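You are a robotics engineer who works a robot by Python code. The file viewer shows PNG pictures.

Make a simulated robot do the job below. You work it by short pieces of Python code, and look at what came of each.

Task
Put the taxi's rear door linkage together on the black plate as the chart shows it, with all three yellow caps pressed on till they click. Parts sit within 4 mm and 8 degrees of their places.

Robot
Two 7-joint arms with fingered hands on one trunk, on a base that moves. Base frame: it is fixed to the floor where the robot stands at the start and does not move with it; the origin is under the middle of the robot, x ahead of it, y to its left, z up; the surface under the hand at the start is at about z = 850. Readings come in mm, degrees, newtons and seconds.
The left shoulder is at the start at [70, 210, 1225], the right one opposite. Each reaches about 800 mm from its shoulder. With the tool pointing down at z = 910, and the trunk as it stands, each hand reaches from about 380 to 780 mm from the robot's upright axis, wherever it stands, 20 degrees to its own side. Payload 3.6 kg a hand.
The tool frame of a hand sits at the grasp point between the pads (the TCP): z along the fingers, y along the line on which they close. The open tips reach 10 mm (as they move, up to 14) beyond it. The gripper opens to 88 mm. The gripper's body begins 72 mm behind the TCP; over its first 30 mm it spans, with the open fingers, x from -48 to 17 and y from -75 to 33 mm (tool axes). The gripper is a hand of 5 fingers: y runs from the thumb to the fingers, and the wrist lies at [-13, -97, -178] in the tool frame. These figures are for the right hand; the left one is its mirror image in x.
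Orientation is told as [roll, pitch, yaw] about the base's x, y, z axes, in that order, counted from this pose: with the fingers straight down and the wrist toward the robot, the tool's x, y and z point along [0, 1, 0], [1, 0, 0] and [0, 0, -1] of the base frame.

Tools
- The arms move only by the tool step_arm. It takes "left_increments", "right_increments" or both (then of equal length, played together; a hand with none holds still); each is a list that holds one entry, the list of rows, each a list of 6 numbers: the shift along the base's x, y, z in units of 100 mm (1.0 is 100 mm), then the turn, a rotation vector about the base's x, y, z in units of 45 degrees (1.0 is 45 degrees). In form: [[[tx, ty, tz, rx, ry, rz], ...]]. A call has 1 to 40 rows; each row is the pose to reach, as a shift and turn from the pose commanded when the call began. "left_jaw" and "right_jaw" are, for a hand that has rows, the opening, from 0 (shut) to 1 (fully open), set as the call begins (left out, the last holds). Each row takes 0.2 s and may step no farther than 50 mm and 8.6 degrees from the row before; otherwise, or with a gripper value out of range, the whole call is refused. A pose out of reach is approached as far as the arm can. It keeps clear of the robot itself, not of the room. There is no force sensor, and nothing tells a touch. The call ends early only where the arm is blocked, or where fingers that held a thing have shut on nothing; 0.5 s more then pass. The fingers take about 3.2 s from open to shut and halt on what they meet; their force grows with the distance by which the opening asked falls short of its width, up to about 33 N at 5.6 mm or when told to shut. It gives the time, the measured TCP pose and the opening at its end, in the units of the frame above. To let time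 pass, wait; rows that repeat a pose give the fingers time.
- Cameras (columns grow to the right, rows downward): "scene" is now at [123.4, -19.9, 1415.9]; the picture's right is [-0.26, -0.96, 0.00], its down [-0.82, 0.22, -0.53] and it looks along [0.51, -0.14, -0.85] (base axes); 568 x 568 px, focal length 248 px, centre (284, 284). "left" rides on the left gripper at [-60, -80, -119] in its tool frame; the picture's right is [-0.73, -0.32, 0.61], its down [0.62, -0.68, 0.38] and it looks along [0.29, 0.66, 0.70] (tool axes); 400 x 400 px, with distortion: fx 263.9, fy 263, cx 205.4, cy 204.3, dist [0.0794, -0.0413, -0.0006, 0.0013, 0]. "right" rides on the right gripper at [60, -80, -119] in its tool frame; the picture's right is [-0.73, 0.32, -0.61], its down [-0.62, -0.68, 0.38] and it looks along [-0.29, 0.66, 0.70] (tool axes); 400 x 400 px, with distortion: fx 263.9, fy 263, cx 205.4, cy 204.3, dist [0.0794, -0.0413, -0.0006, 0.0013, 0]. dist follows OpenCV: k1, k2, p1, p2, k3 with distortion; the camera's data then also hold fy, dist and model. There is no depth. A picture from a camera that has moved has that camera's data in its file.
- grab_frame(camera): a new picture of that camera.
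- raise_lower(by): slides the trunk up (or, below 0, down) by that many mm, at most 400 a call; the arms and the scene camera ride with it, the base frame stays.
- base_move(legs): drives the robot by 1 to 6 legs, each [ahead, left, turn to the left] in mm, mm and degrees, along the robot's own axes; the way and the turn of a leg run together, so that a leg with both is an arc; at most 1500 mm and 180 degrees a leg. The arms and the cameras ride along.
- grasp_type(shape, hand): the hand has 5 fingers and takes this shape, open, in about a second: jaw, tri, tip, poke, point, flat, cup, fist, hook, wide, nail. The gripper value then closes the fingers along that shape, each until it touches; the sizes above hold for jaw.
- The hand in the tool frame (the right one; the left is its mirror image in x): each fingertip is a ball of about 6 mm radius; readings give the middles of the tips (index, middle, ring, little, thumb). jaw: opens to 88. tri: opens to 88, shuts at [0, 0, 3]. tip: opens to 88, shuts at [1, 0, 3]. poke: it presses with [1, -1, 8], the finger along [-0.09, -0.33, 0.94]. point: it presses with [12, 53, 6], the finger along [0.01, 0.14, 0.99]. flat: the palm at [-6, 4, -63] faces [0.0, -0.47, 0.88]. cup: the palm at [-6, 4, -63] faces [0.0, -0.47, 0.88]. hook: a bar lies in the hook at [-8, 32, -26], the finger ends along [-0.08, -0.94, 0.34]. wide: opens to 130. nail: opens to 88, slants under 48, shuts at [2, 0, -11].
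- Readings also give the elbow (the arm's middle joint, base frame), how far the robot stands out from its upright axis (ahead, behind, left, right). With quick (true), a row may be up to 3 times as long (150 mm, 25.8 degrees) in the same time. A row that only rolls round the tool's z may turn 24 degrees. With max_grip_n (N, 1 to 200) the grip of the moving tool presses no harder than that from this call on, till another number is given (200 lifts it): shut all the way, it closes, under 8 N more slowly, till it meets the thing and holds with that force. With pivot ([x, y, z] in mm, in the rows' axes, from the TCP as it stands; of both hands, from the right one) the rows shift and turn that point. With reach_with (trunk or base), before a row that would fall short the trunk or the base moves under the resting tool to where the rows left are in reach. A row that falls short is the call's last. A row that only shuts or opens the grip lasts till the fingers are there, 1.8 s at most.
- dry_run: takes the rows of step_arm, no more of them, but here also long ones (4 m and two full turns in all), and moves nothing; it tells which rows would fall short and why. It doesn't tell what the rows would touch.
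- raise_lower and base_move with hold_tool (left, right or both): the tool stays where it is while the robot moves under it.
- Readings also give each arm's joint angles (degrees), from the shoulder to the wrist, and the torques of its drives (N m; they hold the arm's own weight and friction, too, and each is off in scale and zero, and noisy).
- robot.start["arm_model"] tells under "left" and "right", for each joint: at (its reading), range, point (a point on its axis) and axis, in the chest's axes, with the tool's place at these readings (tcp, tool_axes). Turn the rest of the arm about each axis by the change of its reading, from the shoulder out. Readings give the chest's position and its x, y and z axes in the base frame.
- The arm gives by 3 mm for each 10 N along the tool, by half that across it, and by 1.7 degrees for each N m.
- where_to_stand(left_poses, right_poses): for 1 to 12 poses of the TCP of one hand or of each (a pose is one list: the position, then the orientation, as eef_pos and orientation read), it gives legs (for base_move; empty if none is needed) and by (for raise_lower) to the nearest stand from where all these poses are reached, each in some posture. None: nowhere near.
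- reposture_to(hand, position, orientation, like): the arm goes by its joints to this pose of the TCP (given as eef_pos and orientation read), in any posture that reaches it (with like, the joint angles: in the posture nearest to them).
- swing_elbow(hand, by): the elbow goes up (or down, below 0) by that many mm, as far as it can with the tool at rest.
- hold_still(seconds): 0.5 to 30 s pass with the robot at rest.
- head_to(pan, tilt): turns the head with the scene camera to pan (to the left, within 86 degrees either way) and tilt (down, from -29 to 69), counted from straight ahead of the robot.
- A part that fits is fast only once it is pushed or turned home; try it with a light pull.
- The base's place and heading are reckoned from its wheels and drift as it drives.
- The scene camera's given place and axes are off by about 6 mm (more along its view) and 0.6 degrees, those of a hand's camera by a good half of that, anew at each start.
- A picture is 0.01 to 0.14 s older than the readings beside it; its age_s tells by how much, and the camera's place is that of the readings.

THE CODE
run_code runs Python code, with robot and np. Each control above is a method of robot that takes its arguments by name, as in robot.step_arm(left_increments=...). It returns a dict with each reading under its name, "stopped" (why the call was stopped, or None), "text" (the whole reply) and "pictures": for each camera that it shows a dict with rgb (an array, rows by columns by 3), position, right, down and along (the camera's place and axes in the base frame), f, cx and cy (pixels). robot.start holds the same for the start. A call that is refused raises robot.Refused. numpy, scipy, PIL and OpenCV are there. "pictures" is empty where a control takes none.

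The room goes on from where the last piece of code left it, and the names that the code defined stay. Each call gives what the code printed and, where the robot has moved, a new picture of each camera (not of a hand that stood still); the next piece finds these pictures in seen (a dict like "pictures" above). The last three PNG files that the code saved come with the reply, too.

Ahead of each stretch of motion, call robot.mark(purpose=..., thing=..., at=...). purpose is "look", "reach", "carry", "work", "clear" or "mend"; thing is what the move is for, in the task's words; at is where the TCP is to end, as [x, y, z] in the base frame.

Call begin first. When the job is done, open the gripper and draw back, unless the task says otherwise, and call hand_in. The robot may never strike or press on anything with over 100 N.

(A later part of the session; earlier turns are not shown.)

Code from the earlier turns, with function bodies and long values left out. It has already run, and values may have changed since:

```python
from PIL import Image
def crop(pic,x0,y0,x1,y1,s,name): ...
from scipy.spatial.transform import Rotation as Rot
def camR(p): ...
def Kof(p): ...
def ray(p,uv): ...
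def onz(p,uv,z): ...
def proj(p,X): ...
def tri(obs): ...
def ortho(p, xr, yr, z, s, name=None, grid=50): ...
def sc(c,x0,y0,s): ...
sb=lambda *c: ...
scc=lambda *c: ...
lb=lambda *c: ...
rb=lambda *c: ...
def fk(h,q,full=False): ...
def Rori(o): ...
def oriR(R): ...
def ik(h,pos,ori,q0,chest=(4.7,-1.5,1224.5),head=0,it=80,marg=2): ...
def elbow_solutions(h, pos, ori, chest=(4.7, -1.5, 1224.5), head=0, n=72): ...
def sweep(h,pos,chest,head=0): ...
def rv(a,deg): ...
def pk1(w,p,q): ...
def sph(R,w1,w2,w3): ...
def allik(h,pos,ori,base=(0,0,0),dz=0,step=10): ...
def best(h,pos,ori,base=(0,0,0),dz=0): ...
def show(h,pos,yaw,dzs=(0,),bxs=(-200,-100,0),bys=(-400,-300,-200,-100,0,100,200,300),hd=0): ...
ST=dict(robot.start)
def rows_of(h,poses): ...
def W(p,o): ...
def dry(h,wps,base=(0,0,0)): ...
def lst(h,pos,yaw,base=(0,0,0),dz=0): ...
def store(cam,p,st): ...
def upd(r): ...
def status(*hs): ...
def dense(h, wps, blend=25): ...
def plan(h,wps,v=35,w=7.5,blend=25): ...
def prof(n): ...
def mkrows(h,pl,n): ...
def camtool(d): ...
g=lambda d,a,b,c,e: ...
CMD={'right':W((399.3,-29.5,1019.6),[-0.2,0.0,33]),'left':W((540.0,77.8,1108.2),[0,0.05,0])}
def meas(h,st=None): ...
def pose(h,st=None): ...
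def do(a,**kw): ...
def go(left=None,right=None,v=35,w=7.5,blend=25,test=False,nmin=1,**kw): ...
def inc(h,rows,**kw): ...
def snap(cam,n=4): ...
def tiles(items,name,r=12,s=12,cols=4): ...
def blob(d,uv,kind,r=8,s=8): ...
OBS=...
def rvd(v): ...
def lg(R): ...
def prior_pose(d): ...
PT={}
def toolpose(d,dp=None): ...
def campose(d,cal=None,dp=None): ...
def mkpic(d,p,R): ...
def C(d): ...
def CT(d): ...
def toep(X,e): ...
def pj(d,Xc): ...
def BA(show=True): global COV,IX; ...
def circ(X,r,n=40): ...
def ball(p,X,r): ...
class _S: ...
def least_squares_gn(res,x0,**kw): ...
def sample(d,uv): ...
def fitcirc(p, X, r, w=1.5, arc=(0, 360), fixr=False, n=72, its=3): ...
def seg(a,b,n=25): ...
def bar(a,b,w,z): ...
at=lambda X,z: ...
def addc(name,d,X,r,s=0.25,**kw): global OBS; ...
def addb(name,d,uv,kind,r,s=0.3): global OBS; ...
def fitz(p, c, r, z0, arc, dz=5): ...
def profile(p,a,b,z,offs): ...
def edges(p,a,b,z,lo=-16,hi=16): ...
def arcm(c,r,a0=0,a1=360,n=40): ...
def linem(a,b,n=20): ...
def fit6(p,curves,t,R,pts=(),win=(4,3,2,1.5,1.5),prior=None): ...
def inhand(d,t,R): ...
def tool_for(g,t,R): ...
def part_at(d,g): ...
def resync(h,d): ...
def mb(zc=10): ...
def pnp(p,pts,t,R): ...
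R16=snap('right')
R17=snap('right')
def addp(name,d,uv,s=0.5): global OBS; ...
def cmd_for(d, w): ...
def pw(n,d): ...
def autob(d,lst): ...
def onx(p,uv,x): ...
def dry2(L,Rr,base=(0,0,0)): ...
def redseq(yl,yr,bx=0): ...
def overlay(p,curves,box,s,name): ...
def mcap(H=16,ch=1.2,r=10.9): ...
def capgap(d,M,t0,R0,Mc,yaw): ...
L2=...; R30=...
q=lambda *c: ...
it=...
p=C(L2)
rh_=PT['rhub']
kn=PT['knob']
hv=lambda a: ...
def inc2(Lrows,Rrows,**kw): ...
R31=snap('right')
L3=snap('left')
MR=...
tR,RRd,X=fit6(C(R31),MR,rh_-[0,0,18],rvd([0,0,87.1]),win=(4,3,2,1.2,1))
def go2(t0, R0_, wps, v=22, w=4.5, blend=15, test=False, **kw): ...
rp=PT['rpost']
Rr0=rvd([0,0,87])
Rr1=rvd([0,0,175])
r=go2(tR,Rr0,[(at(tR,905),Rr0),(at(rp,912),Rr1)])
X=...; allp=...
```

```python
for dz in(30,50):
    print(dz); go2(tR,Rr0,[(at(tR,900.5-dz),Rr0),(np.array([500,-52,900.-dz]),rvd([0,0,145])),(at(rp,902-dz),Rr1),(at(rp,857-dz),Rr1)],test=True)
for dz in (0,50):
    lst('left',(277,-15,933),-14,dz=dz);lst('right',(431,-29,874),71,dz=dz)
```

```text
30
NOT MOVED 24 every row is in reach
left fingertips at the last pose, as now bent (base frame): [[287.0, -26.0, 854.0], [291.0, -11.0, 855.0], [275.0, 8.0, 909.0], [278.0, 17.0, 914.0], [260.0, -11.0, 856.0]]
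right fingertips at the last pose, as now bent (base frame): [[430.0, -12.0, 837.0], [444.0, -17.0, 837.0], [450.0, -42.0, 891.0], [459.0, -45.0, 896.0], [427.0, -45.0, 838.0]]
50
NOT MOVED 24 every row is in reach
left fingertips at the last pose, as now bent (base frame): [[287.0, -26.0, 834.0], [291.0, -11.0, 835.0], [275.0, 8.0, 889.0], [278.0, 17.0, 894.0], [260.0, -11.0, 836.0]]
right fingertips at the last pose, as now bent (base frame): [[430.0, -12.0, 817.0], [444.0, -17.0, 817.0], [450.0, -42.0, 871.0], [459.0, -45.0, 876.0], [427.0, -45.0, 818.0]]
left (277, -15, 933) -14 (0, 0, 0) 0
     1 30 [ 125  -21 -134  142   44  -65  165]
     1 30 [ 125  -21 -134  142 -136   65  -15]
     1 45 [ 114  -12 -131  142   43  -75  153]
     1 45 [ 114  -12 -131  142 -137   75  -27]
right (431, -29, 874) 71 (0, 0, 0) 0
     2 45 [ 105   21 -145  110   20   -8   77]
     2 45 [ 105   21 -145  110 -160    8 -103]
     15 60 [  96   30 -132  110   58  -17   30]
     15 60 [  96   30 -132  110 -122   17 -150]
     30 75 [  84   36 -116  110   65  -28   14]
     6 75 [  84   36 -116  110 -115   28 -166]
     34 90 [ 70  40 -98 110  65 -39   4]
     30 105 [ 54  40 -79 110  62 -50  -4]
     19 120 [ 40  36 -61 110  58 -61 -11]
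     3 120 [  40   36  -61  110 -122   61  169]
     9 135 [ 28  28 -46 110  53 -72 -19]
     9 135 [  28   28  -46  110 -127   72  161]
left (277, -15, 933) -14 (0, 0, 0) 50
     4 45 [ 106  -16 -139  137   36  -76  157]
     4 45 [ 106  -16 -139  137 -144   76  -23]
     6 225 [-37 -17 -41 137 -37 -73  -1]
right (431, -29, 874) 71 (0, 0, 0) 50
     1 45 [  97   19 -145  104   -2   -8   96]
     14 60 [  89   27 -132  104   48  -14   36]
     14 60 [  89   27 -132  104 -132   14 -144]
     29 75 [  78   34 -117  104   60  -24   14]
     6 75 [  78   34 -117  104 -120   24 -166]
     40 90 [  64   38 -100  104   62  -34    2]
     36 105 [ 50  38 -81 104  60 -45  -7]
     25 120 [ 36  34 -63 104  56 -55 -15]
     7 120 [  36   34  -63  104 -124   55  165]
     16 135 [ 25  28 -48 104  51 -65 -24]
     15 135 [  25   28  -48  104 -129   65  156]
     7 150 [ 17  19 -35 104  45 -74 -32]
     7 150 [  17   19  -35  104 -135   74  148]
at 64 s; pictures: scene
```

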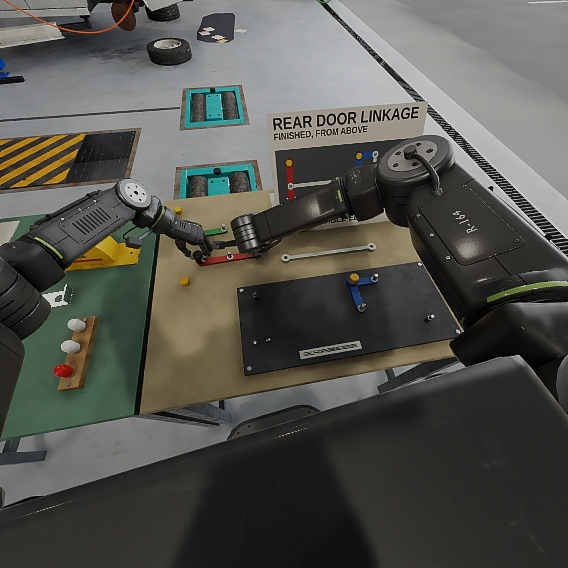

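```python
def trunk(by):
    r=robot.raise_lower(by=by); upd(r); print(r['stopped'])
    for h in('left','right'):
        CMD[h]=(CMD[h][0]+[0,0,by],CMD[h][1]); print(h,'meas-cmd',meas(h)[0]-CMD[h][0])
    status(); return r
r=trunk(50)
R32=snap('right'); gR=inhand(R31,tR,RRd)
t,RR,X=fit6(C(R32),MR,*part_at(R32,gR),win=(5,4,3,2,1.2,1)); g2=inhand(R32,t,RR); print(g2[0]-gR[0],lg(g2[1]@gR[1].T))
r=None
if np.linalg.norm(g2[0]-gR[0])<3 and ST['left_gripper_width']>10 and ST['right_gripper_width']>15:
    r=go2(tR+[0,0,50],Rr0,[(np.array([500,-52,901.]),rvd([0,0,145])),(at(rp,906),Rr1)],blend=40)
if r:
    R33=snap('right');L4=snap('left');S9=snap('scene')
    t,RR,X=fit6(C(R33),MR,*part_at(R33,g2),win=(5,4,3,2,1.2,1)); g2=inhand(R33,t,RR); print(g2[0]-gR[0],lg(g2[1]@gR[1].T))
    allp=np.array([PT[n] for n in('rpost','scrFL','scrNL','stopL','stopR','cap1','llL','BS','BL','ghub','gpin')])
    overlay(C(R33),[X,allp],(0,0,400,400),2.8,'a.png');overlay(C(L4),[X,allp],(0,0,400,400),2.8,'b.png')
```

```text
None
left meas-cmd [-1.2  0.2  1.3]
right meas-cmd [-0.3 -0.9 -1.2]
left [582.0, 92.9, 931.7] [-0.1, 0.0, -101.9] w 14.9 q [73.0, 22.1, -89.5, 50.7, 119.6, -67.7, -84.8] 
   tq [11.07, -0.3, 7.53, 0.35, 0.25, -0.08, 0.06] tips [[-8.3, 13.7, 4.7], [8.3, 13.0, 2.7], [20.9, -3.6, -55.0], [31.3, -4.4, -59.2], [-0.5, -16.0, 2.2]]
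right [573.6, -63.4, 911.1] [-0.2, -0.2, -17.0] w 18.7 q [85.6, 17.2, -118.6, 87.5, -135.0, 66.3, -71.3] 
   tq [13.88, 0.96, 5.4, -0.02, -0.23, 0.39, -0.05] tips [[6.8, 15.9, 3.0], [-7.3, 14.9, 3.5], [-21.4, -4.8, -54.1], [-31.2, -4.6, -58.2], [0.0, -17.6, 2.7]]
t 64.9 chest [4.3, 0.4, 1275.6] base [0.3, -1.1, 0.1]
pic 47 right 64.9
fit t [573.5 -62.6 899.3] rpy [ 0.3 -0.  86.3] res 0.17
[-1.   0.2  0.4] [ 0.2 -0.5  0.7]
rows 22
left cmd [277.8 -14.6 936.2] [  0.1  -0.1 -14.1] meas-cmd [-0.7 -0.1  1.7] [ 0.2 -0.2  0.2]
right cmd [432.5 -29.2 918.1] [ 0.1 -0.1 71. ] meas-cmd [-0.5 -1.7  1.4] [ 0.3 -0.2  0.1]
left [277.1, -14.7, 937.9] [0.3, -0.2, -13.9] w 14.8 q [101.9, -11.1, -136.5, 137.5, 35.6, -81.6, 151.3] 
   tq [5.43, -0.72, 6.15, 1.7, -0.24, -0.04, 0.01] tips [[-8.8, 12.9, 3.4], [6.3, 14.0, 4.1], [20.9, -3.6, -55.0], [31.3, -4.4, -59.2], [-1.0, -17.1, 2.4]]
right [432.0, -30.9, 919.5] [0.0, -0.4, 71.1] w 18.7 q [97.7, 28.1, -135.1, 109.7, -128.2, 13.7, -142.3] 
   tq [12.13, 1.56, 6.03, -0.68, -0.2, -0.13, -0.11] tips [[6.8, 15.9, 3.0], [-8.4, 15.3, 3.0], [-21.4, -4.8, -54.1], [-31.2, -4.6, -58.2], [0.0, -17.6, 2.7]]
t 69.9 chest [3.5, -1.0, 1275.4] base [0.3, -1.1, 0.1]
pic 48 right 69.9
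pic 49 left 69.9
pic 50 scene 69.9
fit t [432.2 -30.6 906.5] rpy [  2.3   1.2 173.7] res 0.1
[-1.5  0.2  0.4] [ 2.  -2.3  1.3]
at 70 s; pictures: scene, right, left, a.png, b.png
```

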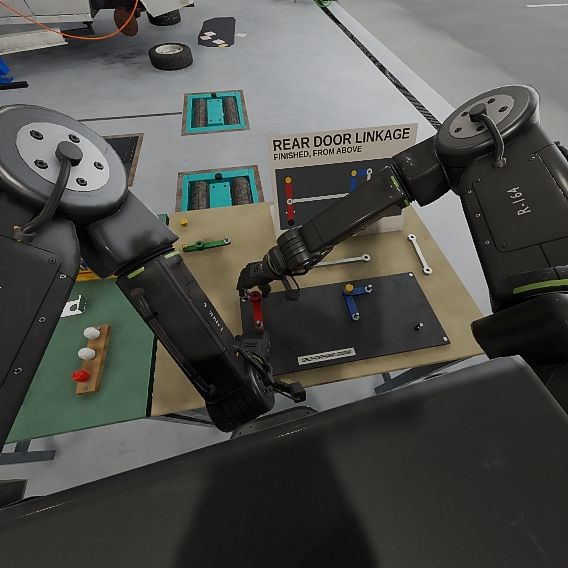

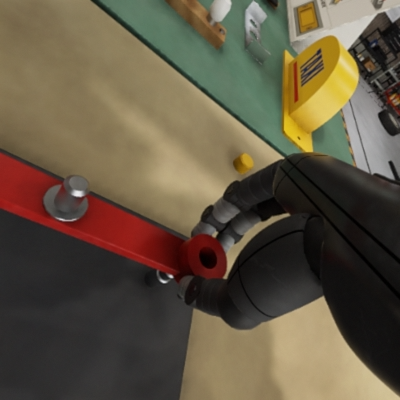

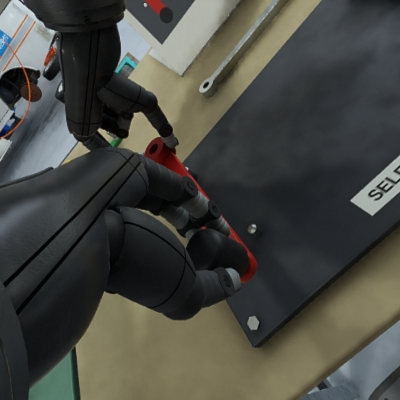

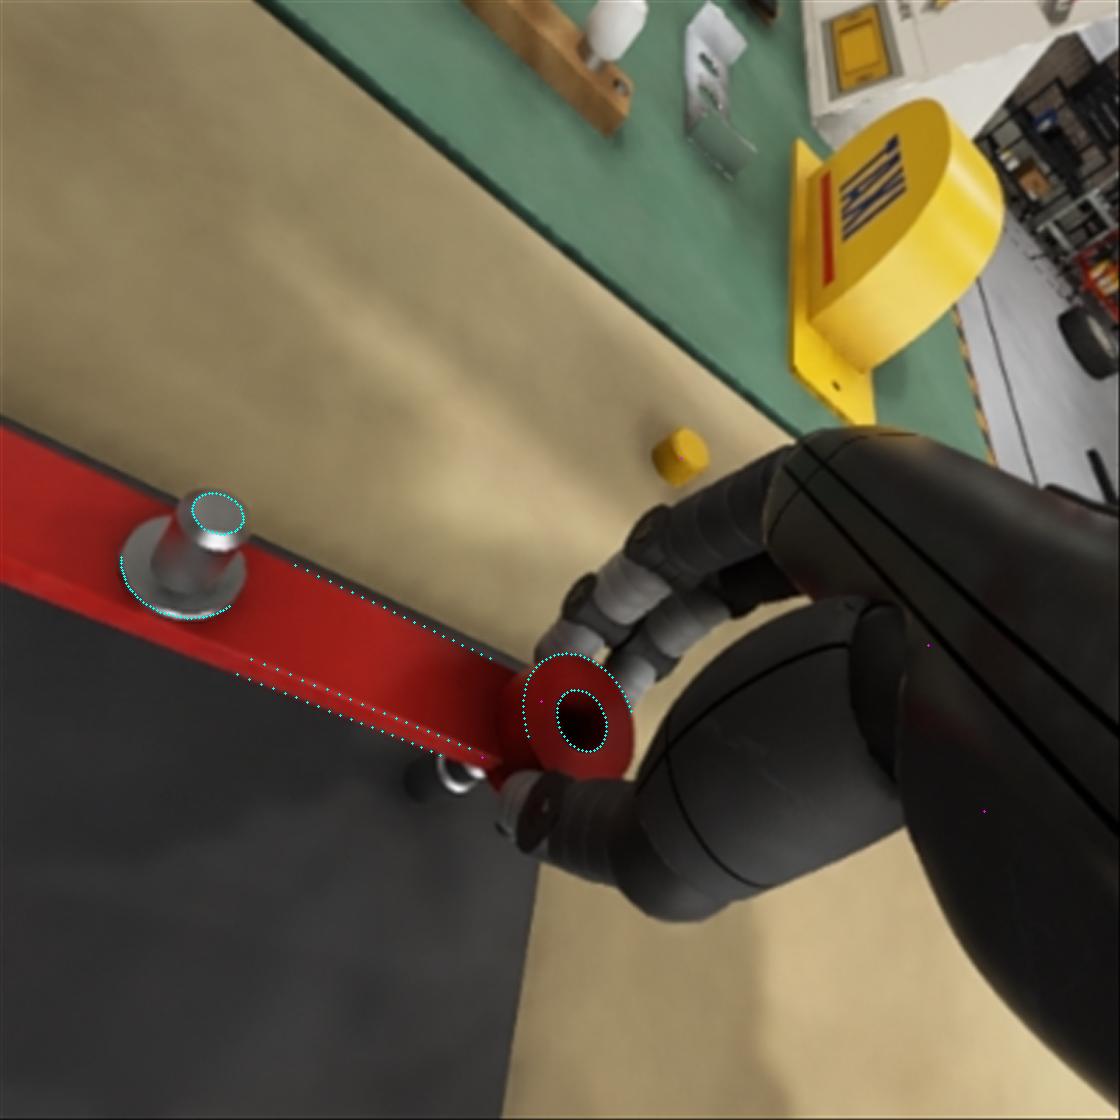

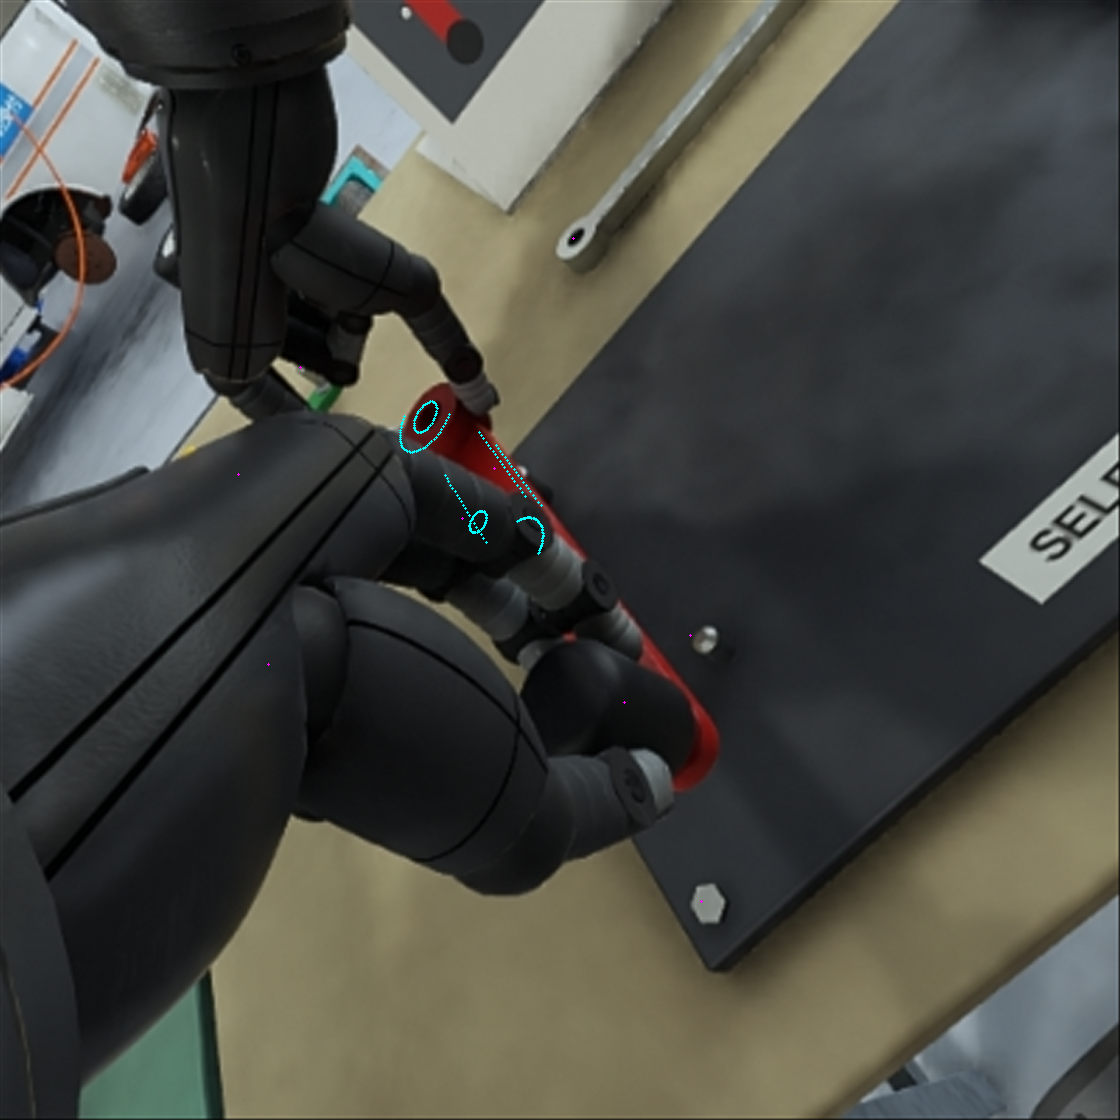

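```python
it=autob(L4,[('llL','dark',7),('scrNL','bright',12)])+[addp('stopR',L4,q(703,638))]+autob(L3,[('scrFL','bright',10),('ghub','dark',14)])+autob(R33,[('cap1','yellow',16)])+[addb('taxih',R33,q(836,385),'dark',4)]+autob(R31,[('llL','dark',14)])+autob(S9,[('scrFR','bright',3),('scrNR','bright',3.5),('slF','dark',3),('slN','dark',3),('llR','dark',3),('ghub','dark',3)])
tiles(it,'c.png',r=16,s=6,cols=7)
BA(show=['rpost','stopL','stopR','bpost','BL'])
rp=PT['rpost']; p=C(R33)
sh=fitcirc(p,at(rp,rp[2]-11),5.45,w=.8,arc=(190,330),fixr=True); print('shoulder',sh)
print('ref',fitcirc(C(R17),at(PT['bpost'],rp[2]-11),5.45,w=.8,arc=(160,300),fixr=True))
m=(PT['stopL']+PT['stopR'])/2; print(m,np.degrees(np.arctan2(*(m-rp)[1::-1])),np.linalg.norm(PT['stopL']-PT['stopR']),fitcirc(C(R16),PT['stopR']-[0,0,2.2],4,w=.8))
t,RR,X=fit6(p,MR,*part_at(R33,g2),win=(2,1.2,1))
# bar end seen by the left camera
pl_=C(L4)
e0=fitcirc(C(L3),tR+RRd@[155,0,0]*[1,1,0]+[0,0,0.3],10,w=2,arc=(110,200),fixr=True)[0]; print('end on table',e0,'in left tool',inhand(L3,e0,np.eye(3))[0])
e1=part_at(L4,inhand(L3,e0,np.eye(3)))[0]; e2=fitcirc(pl_,e1,10,w=2,arc=(198,288),fixr=True)[0]; print(e1,e2,'from right cam',t+RR@[155,0,0])
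overlay(p,[circ(sh[0],5.45),circ(at(rp,859.7),5.9),circ(rp,3.2)],(135,250,195,300),16,'a.png')
Image.fromarray(np.hstack([overlay(C(L3),[circ(e0,10)],(175,195,275,300),6,None),overlay(pl_,[circ(e2,10)],(175,195,275,300),6,None)])).save('b.png')
```

```text
cost 70.2 dof 191
scene [-0.88  1.69  6.37 -0.24  0.17 -0.35] [1.39 2.2  1.93 0.17 0.11 0.08]
left [-2.51 -1.98  0.32 -0.29  0.44  0.04] [1.4  1.06 1.61 0.12 0.15 0.09]
right [-1.25 -2.27  1.96  0.3   0.06  0.05] [1.27 0.91 1.56 0.07 0.08 0.06]
BL [ 334.7 -270.4  886.8] [0.4 0.4 2.2]
bpost [ 409.7 -278.6  886.8] [0.4 0.4 2.2]
rpost [431.4 -29.4 886.8] [0.4 0.5 2.2]
stopL [318.1  -4.6 871.5] [0.6 0.5 2.5]
stopR [315.6 -34.2 871.5] [0.6 0.4 2.4]
big []
shoulder (array([431.9, -29.7, 875.8]), 5.45, 0.030364559208298444)
ref (array([ 409.2, -278.3,  875.8]), 5.45, 0.20297881412812252)
[316.8 -19.4 871.5] 175.0322875810896 29.70898983372105 (array([315.5, -34.4, 869.3]), np.float64(4.103001554161961), 0.03994507995482645)
fit t [432.5 -30.8 905.9] rpy [  2.2   1.2 173.7] res 0.1
end on table [582.   92.9 850.5] in left tool [-0.9 -0.9 30.3]
[276.9 -14.6 906.8] [277.1 -15.7 906.8] from right cam [278.5 -13.7 902.8]
at 70 s; pictures: c.png, a.png, b.png
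```

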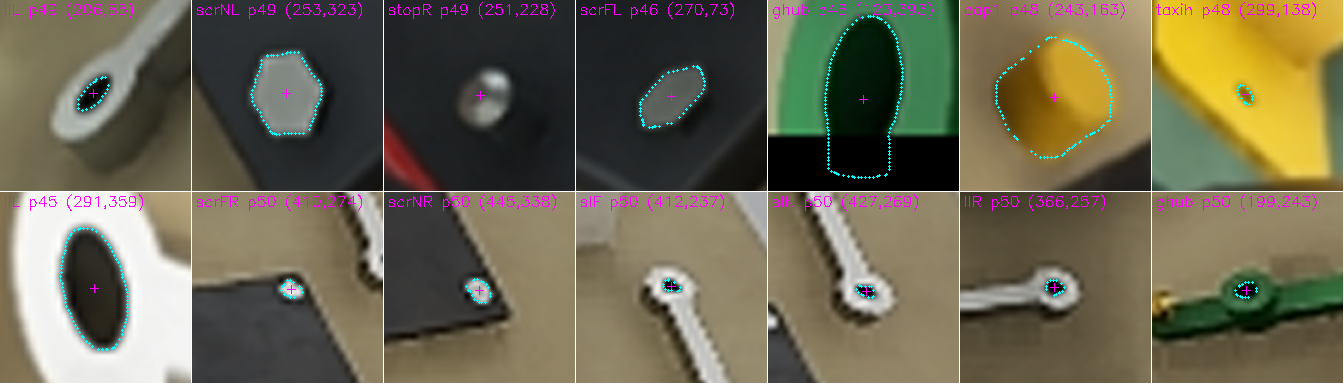

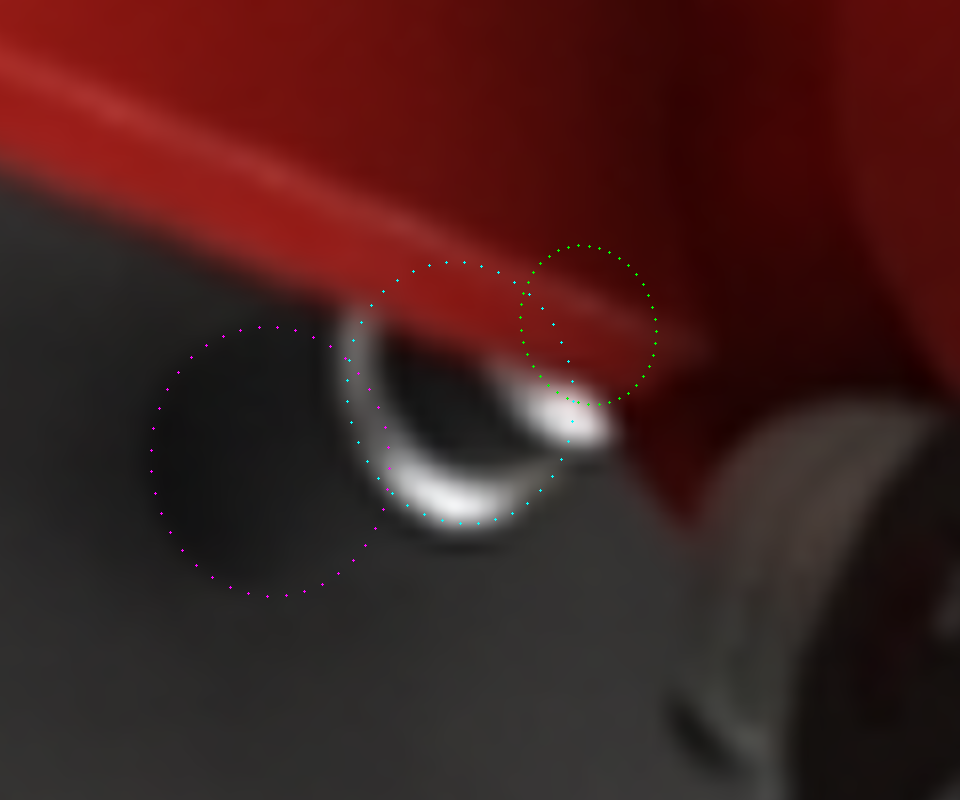

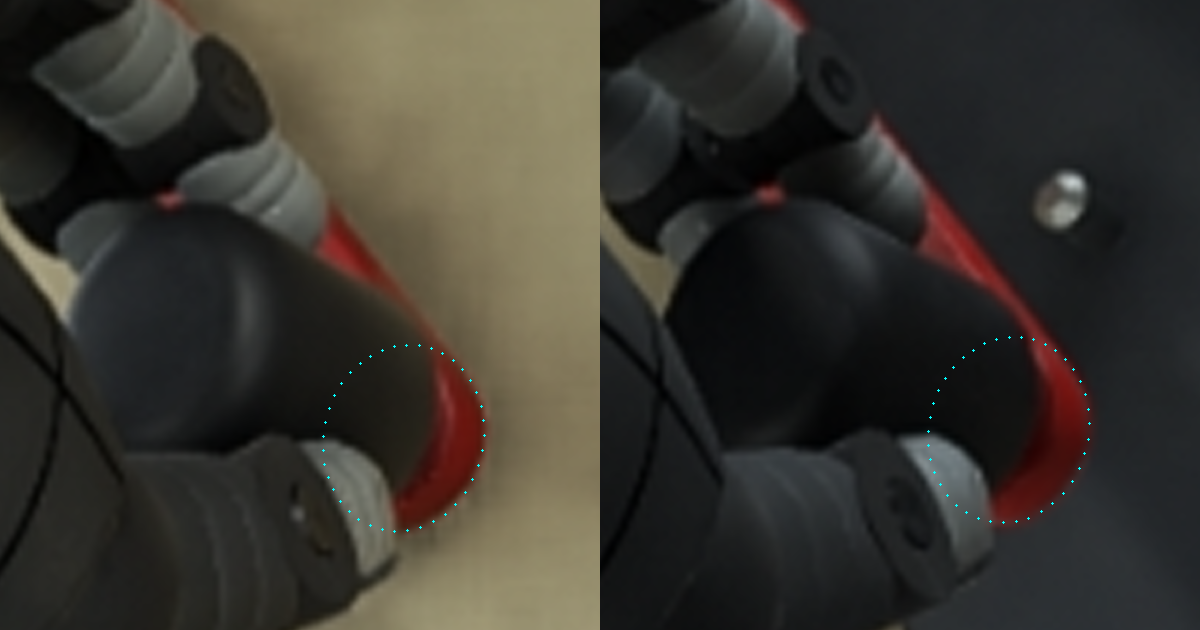

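```python
OBS=[o for o in OBS if not(o[0]=='ghub' and o[1] is L3)]
g2=inhand(R33,t,RR)
E=lambda *a: Rot.from_euler('xyz',a,degrees=True).as_matrix()
r=go2(t,E(1.8,0.4,174.15),[(np.array([431.5,-29.5,893]),Rr1),(np.array([431.5,-29.5,874]),Rr1)],v=4.5,blend=3)
if r:
    R34=snap('right');L5=snap('left');R34['contact']=L5['contact']=True
    t,RR,X=fit6(C(R34),MR,*part_at(R34,g2),win=(5,4,3,2,1.2,1)); g3=inhand(R34,t,RR); print(g3[0]-g2[0],lg(g3[1]@g2[1].T),t+RR@[115,0,0])
    allp=np.array([PT[n] for n in('rpost','scrFL','scrNL','stopL','stopR','cap1','llL')])
    overlay(C(R34),[X,allp],(0,120,280,340),4,'a.png');overlay(C(L5),[bar(rp,m+(m-rp)*.35,20,874),allp],(120,100,320,340),4.5,'b.png')
```

```text
rows 9
left cmd [276.6 -16.6 905.4] [  1.8   0.6 -13.3] meas-cmd [-2.6  1.1  1.6] [ 0.1 -0.3  0.1]
right cmd [431.5 -28.4 886.2] [ 0.9 -1.8 71.8] meas-cmd [-0.9  0.9  4.4] [ 0.2 -0.2 -0.2]
left [274.0, -15.5, 907.0] [1.9, 0.3, -13.2] w 15.3 q [96.7, -13.3, -139.4, 132.3, 34.9, -81.8, 150.7] 
   tq [5.34, -0.26, 5.58, 1.71, -0.08, -0.01, -0.06] tips [[-8.4, 13.2, 3.1], [6.3, 14.0, 4.1], [20.9, -3.6, -55.0], [31.3, -4.4, -59.2], [-1.0, -17.1, 2.4]]
right [430.6, -27.5, 890.6] [0.8, -2.0, 71.6] w 18.7 q [91.4, 28.4, -133.4, 105.5, -131.4, 11.5, -143.5] 
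   tq [9.85, 0.66, 2.92, -0.67, -0.03, 0.36, -0.23] tips [[9.2, 14.7, 2.6], [-8.4, 15.3, 3.0], [-21.4, -4.8, -54.1], [-31.2, -4.6, -58.2], [0.0, -17.6, 2.7]]
t 72.2 chest [2.6, -1.2, 1275.3] base [0.3, -1.1, 0.1]
pic 51 right 72.2
pic 52 left 72.2
fit t [430.5 -28.3 878.4] rpy [  1.8   1.5 175.5] res 0.12
[ 0.7 -0.2 -1.1] [ 1.2 -0.9 -1.2] [315.9 -19.2 875.3]
at 72 s; pictures: scene, right, left, a.png, b.png
```

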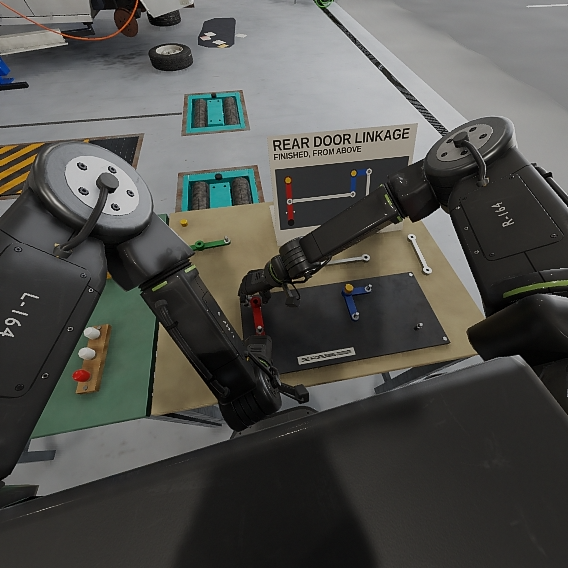

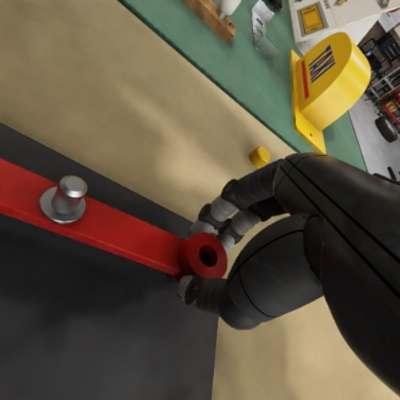

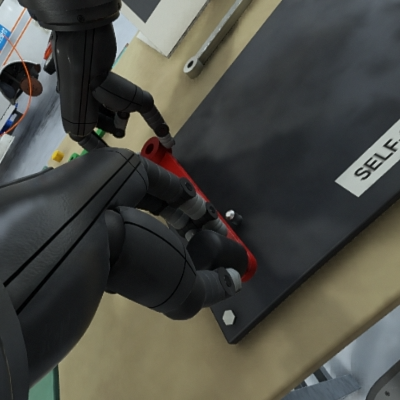

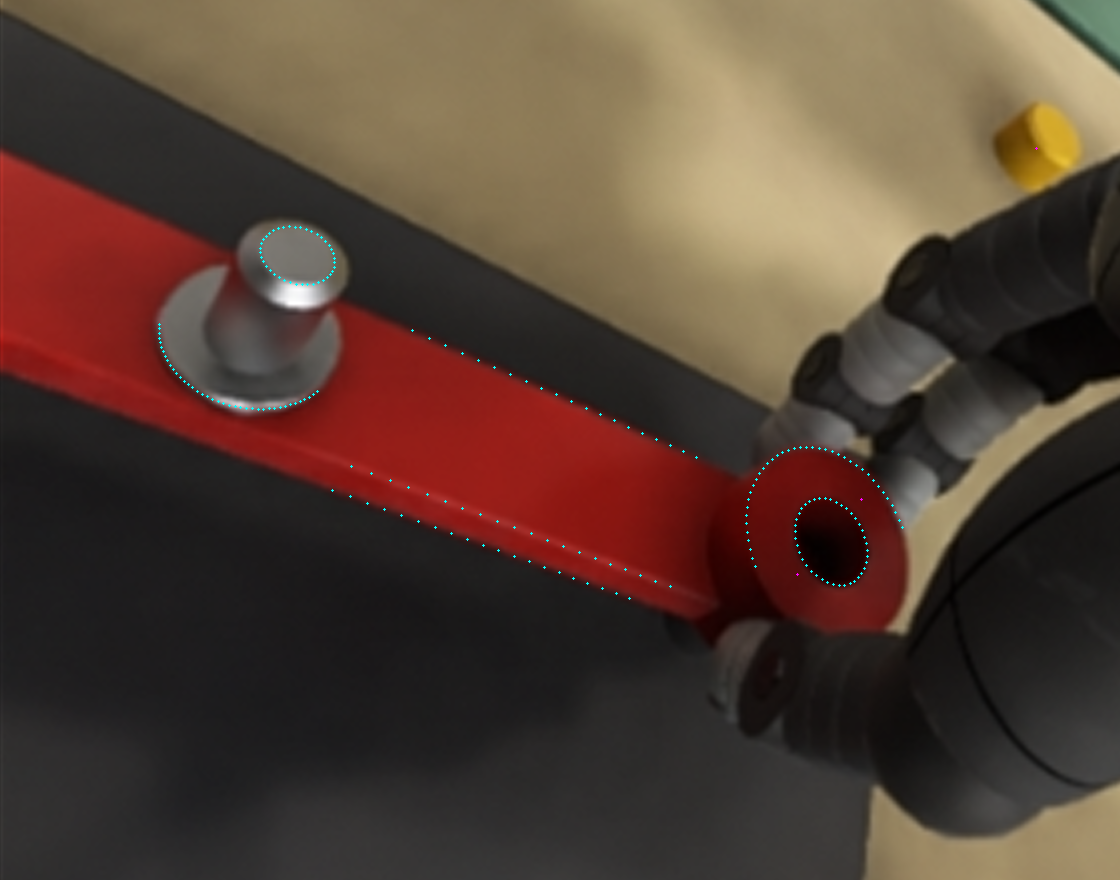

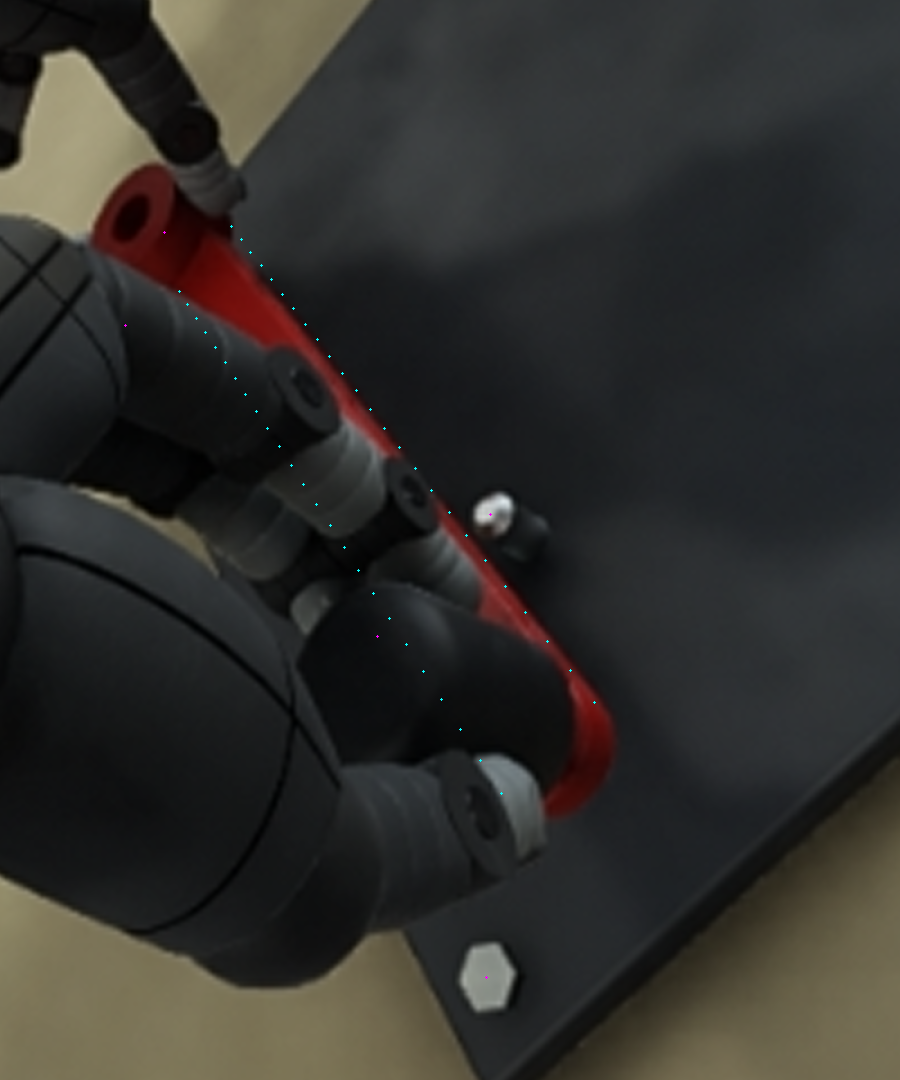

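```python
it=autob(L5,[('llL','dark',7),('scrNL','bright',13)])+autob(R34,[('cap1','yellow',16),('taxih','dark',4)])+[addc('hubA',R34,t+RR@[0,0,18],6.2),addb('hubA',L5,(120+132/4.5,100+217/4.5),'dark',8),addp('stopR',L5,(120+490/4.5,100+513/4.5))]
tiles(it,'c.png',r=16,s=6,cols=7)
BA(show=['rpost','hubA'])
rp=PT['rpost']; t,RR,X=fit6(C(R34),MR,*part_at(R34,g3),win=(2,1.2,1))
p=C(R34); p['rgb']=np.clip(p['rgb'].astype(float)*3,0,255).astype(np.uint8)
overlay(p,[circ(at(rp,rp[2]-27.5),5.9),circ(t,14)],(150,255,200,295),20,'a.png')
print(toolpose(R34)[0],toolpose(L5)[0])
```

```text
hubA 51 [430.1 -27.7 896.4] 6.28 0.07
cost 68.1 dof 200
scene [-1.02  1.86  6.3  -0.23  0.18 -0.35] [1.37 2.19 1.89 0.17 0.11 0.08]
left [-2.63 -1.94 -0.12 -0.29  0.44  0.03] [1.38 1.02 1.56 0.11 0.15 0.09]
right [-1.19 -2.29  1.75  0.31  0.06  0.05] [1.26 0.89 1.51 0.07 0.08 0.06]
hubA [430.  -28.  896.4] [1.  0.5 2.2]
rpost [431.3 -29.4 887.1] [0.4 0.5 2.1]
big []
fit t [430.4 -28.6 878.4] rpy [  1.8   1.5 175.5] res 0.12
[430.8 -28.5 889.8] [275.8 -16.4 906.6]
at 72 s; pictures: c.png, a.png
```

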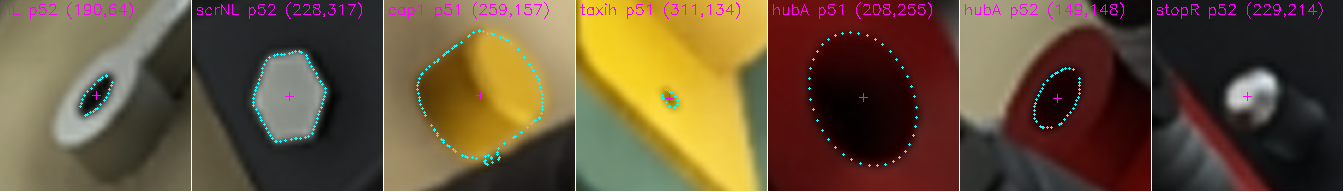

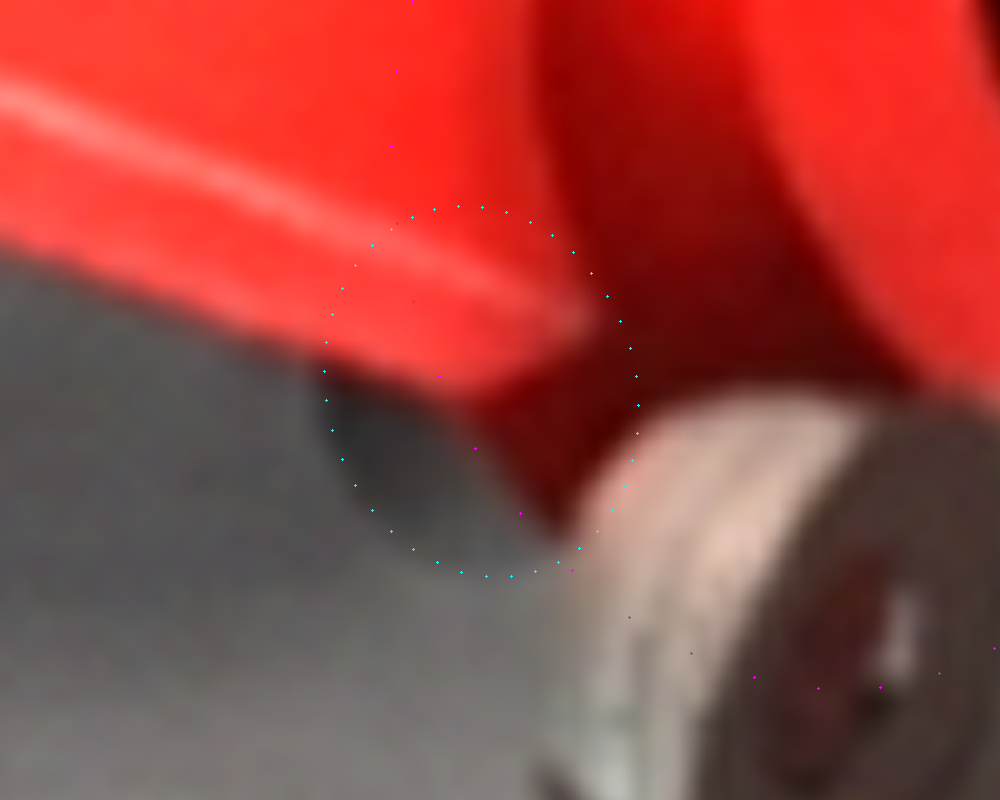

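```python
r=inc2([[0.4,0,2],[1.1,0,2],[1.1,0,1],[1.1,0,-0.5],[1.1,0,-2]],[[0.4,-0.3,3.5],[1.0,-0.8,3.5],[1.0,-0.8,2],[1.0,-0.8,0],[1.0,-0.8,-2]])
R35=snap('right');L6=snap('left');R35['contact']=L6['contact']=True
t,RR,X=fit6(C(R35),MR,*part_at(R35,g3),win=(5,4,3,2,1.2,1)); g4=inhand(R35,t,RR); print(g4[0]-g2[0],lg(g4[1]@g2[1].T),t+RR@[115,0,0])
overlay(C(R35),[X,allp],(0,120,280,340),3,'a.png');overlay(C(L6),[bar(rp,m+(m-rp)*.35,20,t[2]),allp],(120,100,320,340),4,'b.png')
```

```text
left cmd [277.7 -16.6 903.4] [  1.8   0.6 -13.3] meas-cmd [-0.   0.2  2.7] [-0.  -0.1  0.2]
right cmd [432.5 -29.2 884.2] [ 0.9 -1.8 71.8] meas-cmd [ 1.  -1.1  0.3] [ 0.2 -0.1 -0.2]
left [277.7, -16.4, 906.1] [1.8, 0.5, -13.1] w 15.0 q [96.3, -13.1, -139.5, 132.0, 34.7, -81.7, 150.5] 
   tq [5.23, -0.17, 5.3, 1.92, -0.09, -0.05, 0.01] tips [[-8.4, 13.2, 3.1], [6.3, 14.0, 4.1], [20.9, -3.6, -55.0], [31.3, -4.4, -59.2], [-1.0, -17.1, 2.4]]
right [433.5, -30.3, 884.5] [0.9, -2.0, 71.6] w 18.7 q [90.7, 28.4, -133.5, 104.8, -131.7, 11.2, -143.7] 
   tq [12.02, 1.74, 5.75, -0.82, -0.22, -0.13, -0.22] tips [[9.2, 14.7, 2.6], [-8.5, 14.5, 3.4], [-21.4, -4.8, -54.1], [-31.2, -4.6, -58.2], [1.0, -15.7, 1.9]]
t 73.7 chest [3.3, 0.4, 1274.2] base [0.3, -1.1, 0.1]
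pic 53 right 73.7
pic 54 left 73.7
fit t [431.9 -30.1 872.1] rpy [  0.7  -0.2 175.2] res 0.11
[ 1.5 -0.  -0.5] [ 0.4  0.8 -1. ] [317.3 -20.5 872.4]
at 74 s; pictures: scene, right, a.png, b.png
```

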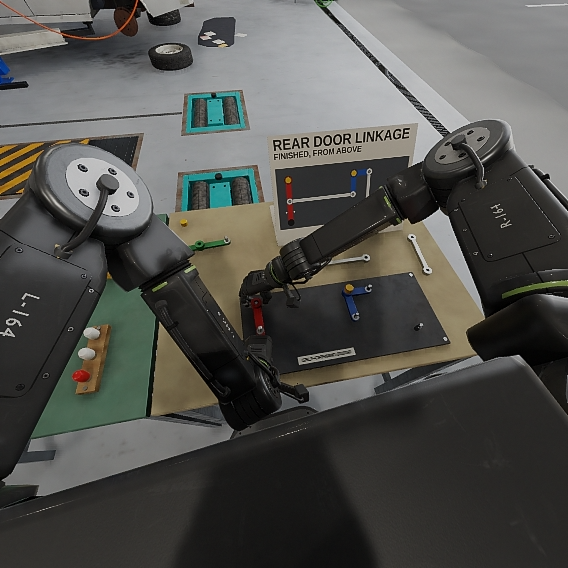

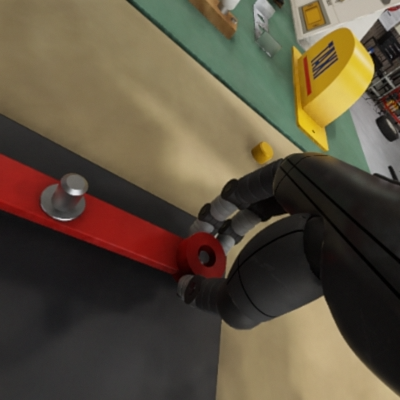

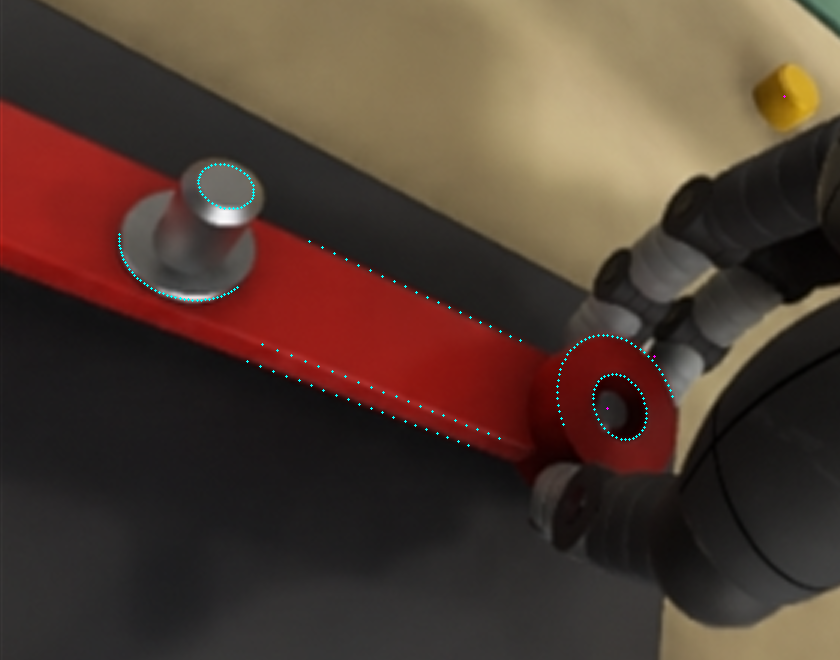

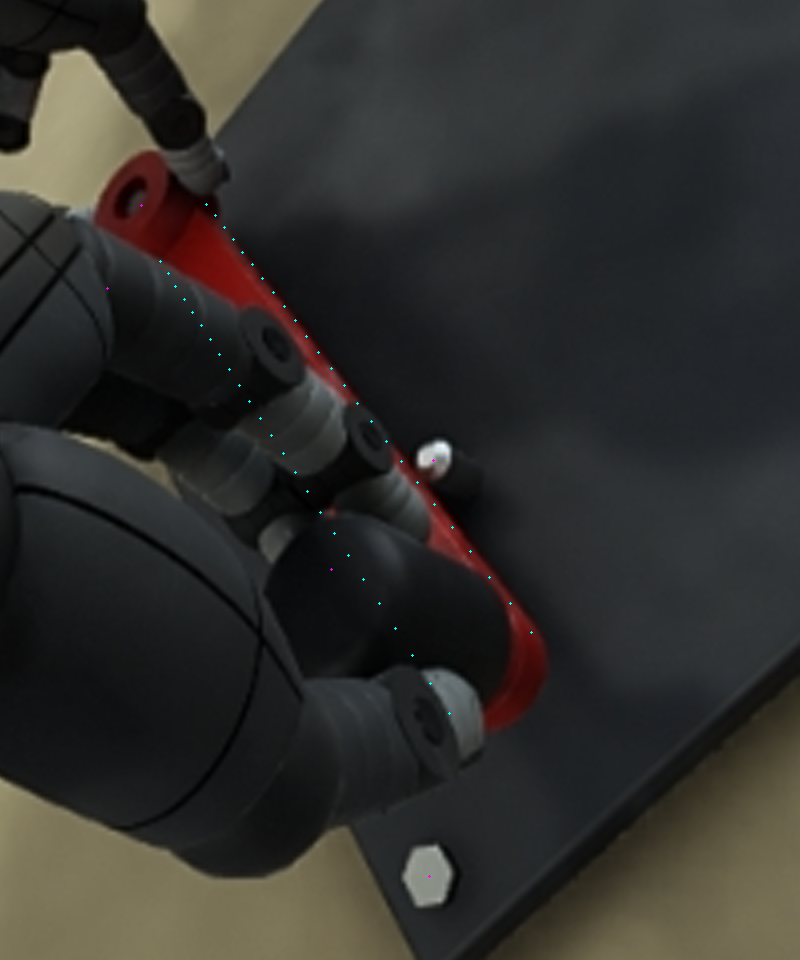

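```python
r=inc2([[0,1.3,0],[0,1.3,-2.5],[0,1.3,-5.5],[0,1.3,-9],[0,1.3,-12.5]],[[0,0.2,0],[0,0.2,-2.5],[0,0.2,-5.5],[0,0.2,-9],[0,0.2,-12.2]])
R36=snap('right');L7=snap('left');R36['contact']=L7['contact']=True
t,RR,X=fit6(C(R36),MR[1:],*part_at(R36,g4),win=(5,4,3,2,1.2,1)); print(t+RR@[115,0,0])
overlay(C(R36),[X,allp],(0,120,280,340),3,'a.png');overlay(C(L7),[bar(rp,m+(m-rp)*.35,20,859.5),allp],(120,100,320,340),4,'b.png')
```

```text
left cmd [277.7 -15.3 890.9] [  1.8   0.6 -13.3] meas-cmd [-1.3  0.1  2.1] [ 0.1 -0.1  0.2]
right cmd [432.5 -29.  872. ] [ 0.9 -1.8 71.8] meas-cmd [-1.8 -0.3  0.6] [ 0.1  0.1 -0.1]
left [276.4, -15.2, 893.0] [1.9, 0.5, -13.1] w 14.9 q [94.2, -13.4, -141.3, 130.4, 33.0, -81.7, 150.7] 
   tq [5.28, -0.45, 5.16, 2.05, -0.09, -0.13, 0.05] tips [[-8.4, 13.2, 3.1], [6.3, 14.0, 4.1], [20.9, -3.6, -55.0], [31.3, -4.4, -59.2], [-1.0, -17.1, 2.4]]
right [430.7, -29.3, 872.6] [1.0, -1.8, 71.7] w 18.1 q [88.4, 28.3, -132.8, 103.3, -132.8, 11.1, -144.1] 
   tq [12.13, 2.0, 5.81, -0.57, -0.22, -0.07, -0.2] tips [[7.1, 15.1, 2.4], [-9.3, 14.3, 1.8], [-21.4, -4.8, -54.1], [-31.2, -4.6, -58.2], [-0.3, -18.0, 1.7]]
t 75.2 chest [3.4, 0.4, 1274.2] base [0.3, -1.1, 0.1]
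pic 55 right 75.2
pic 56 left 75.2
fit t [431.1 -29.8 859.4] rpy [  0.3   0.3 174.4] res 0.13
[316.7 -18.5 858.8]
at 75 s; pictures: scene, right, left, a.png, b.png
```

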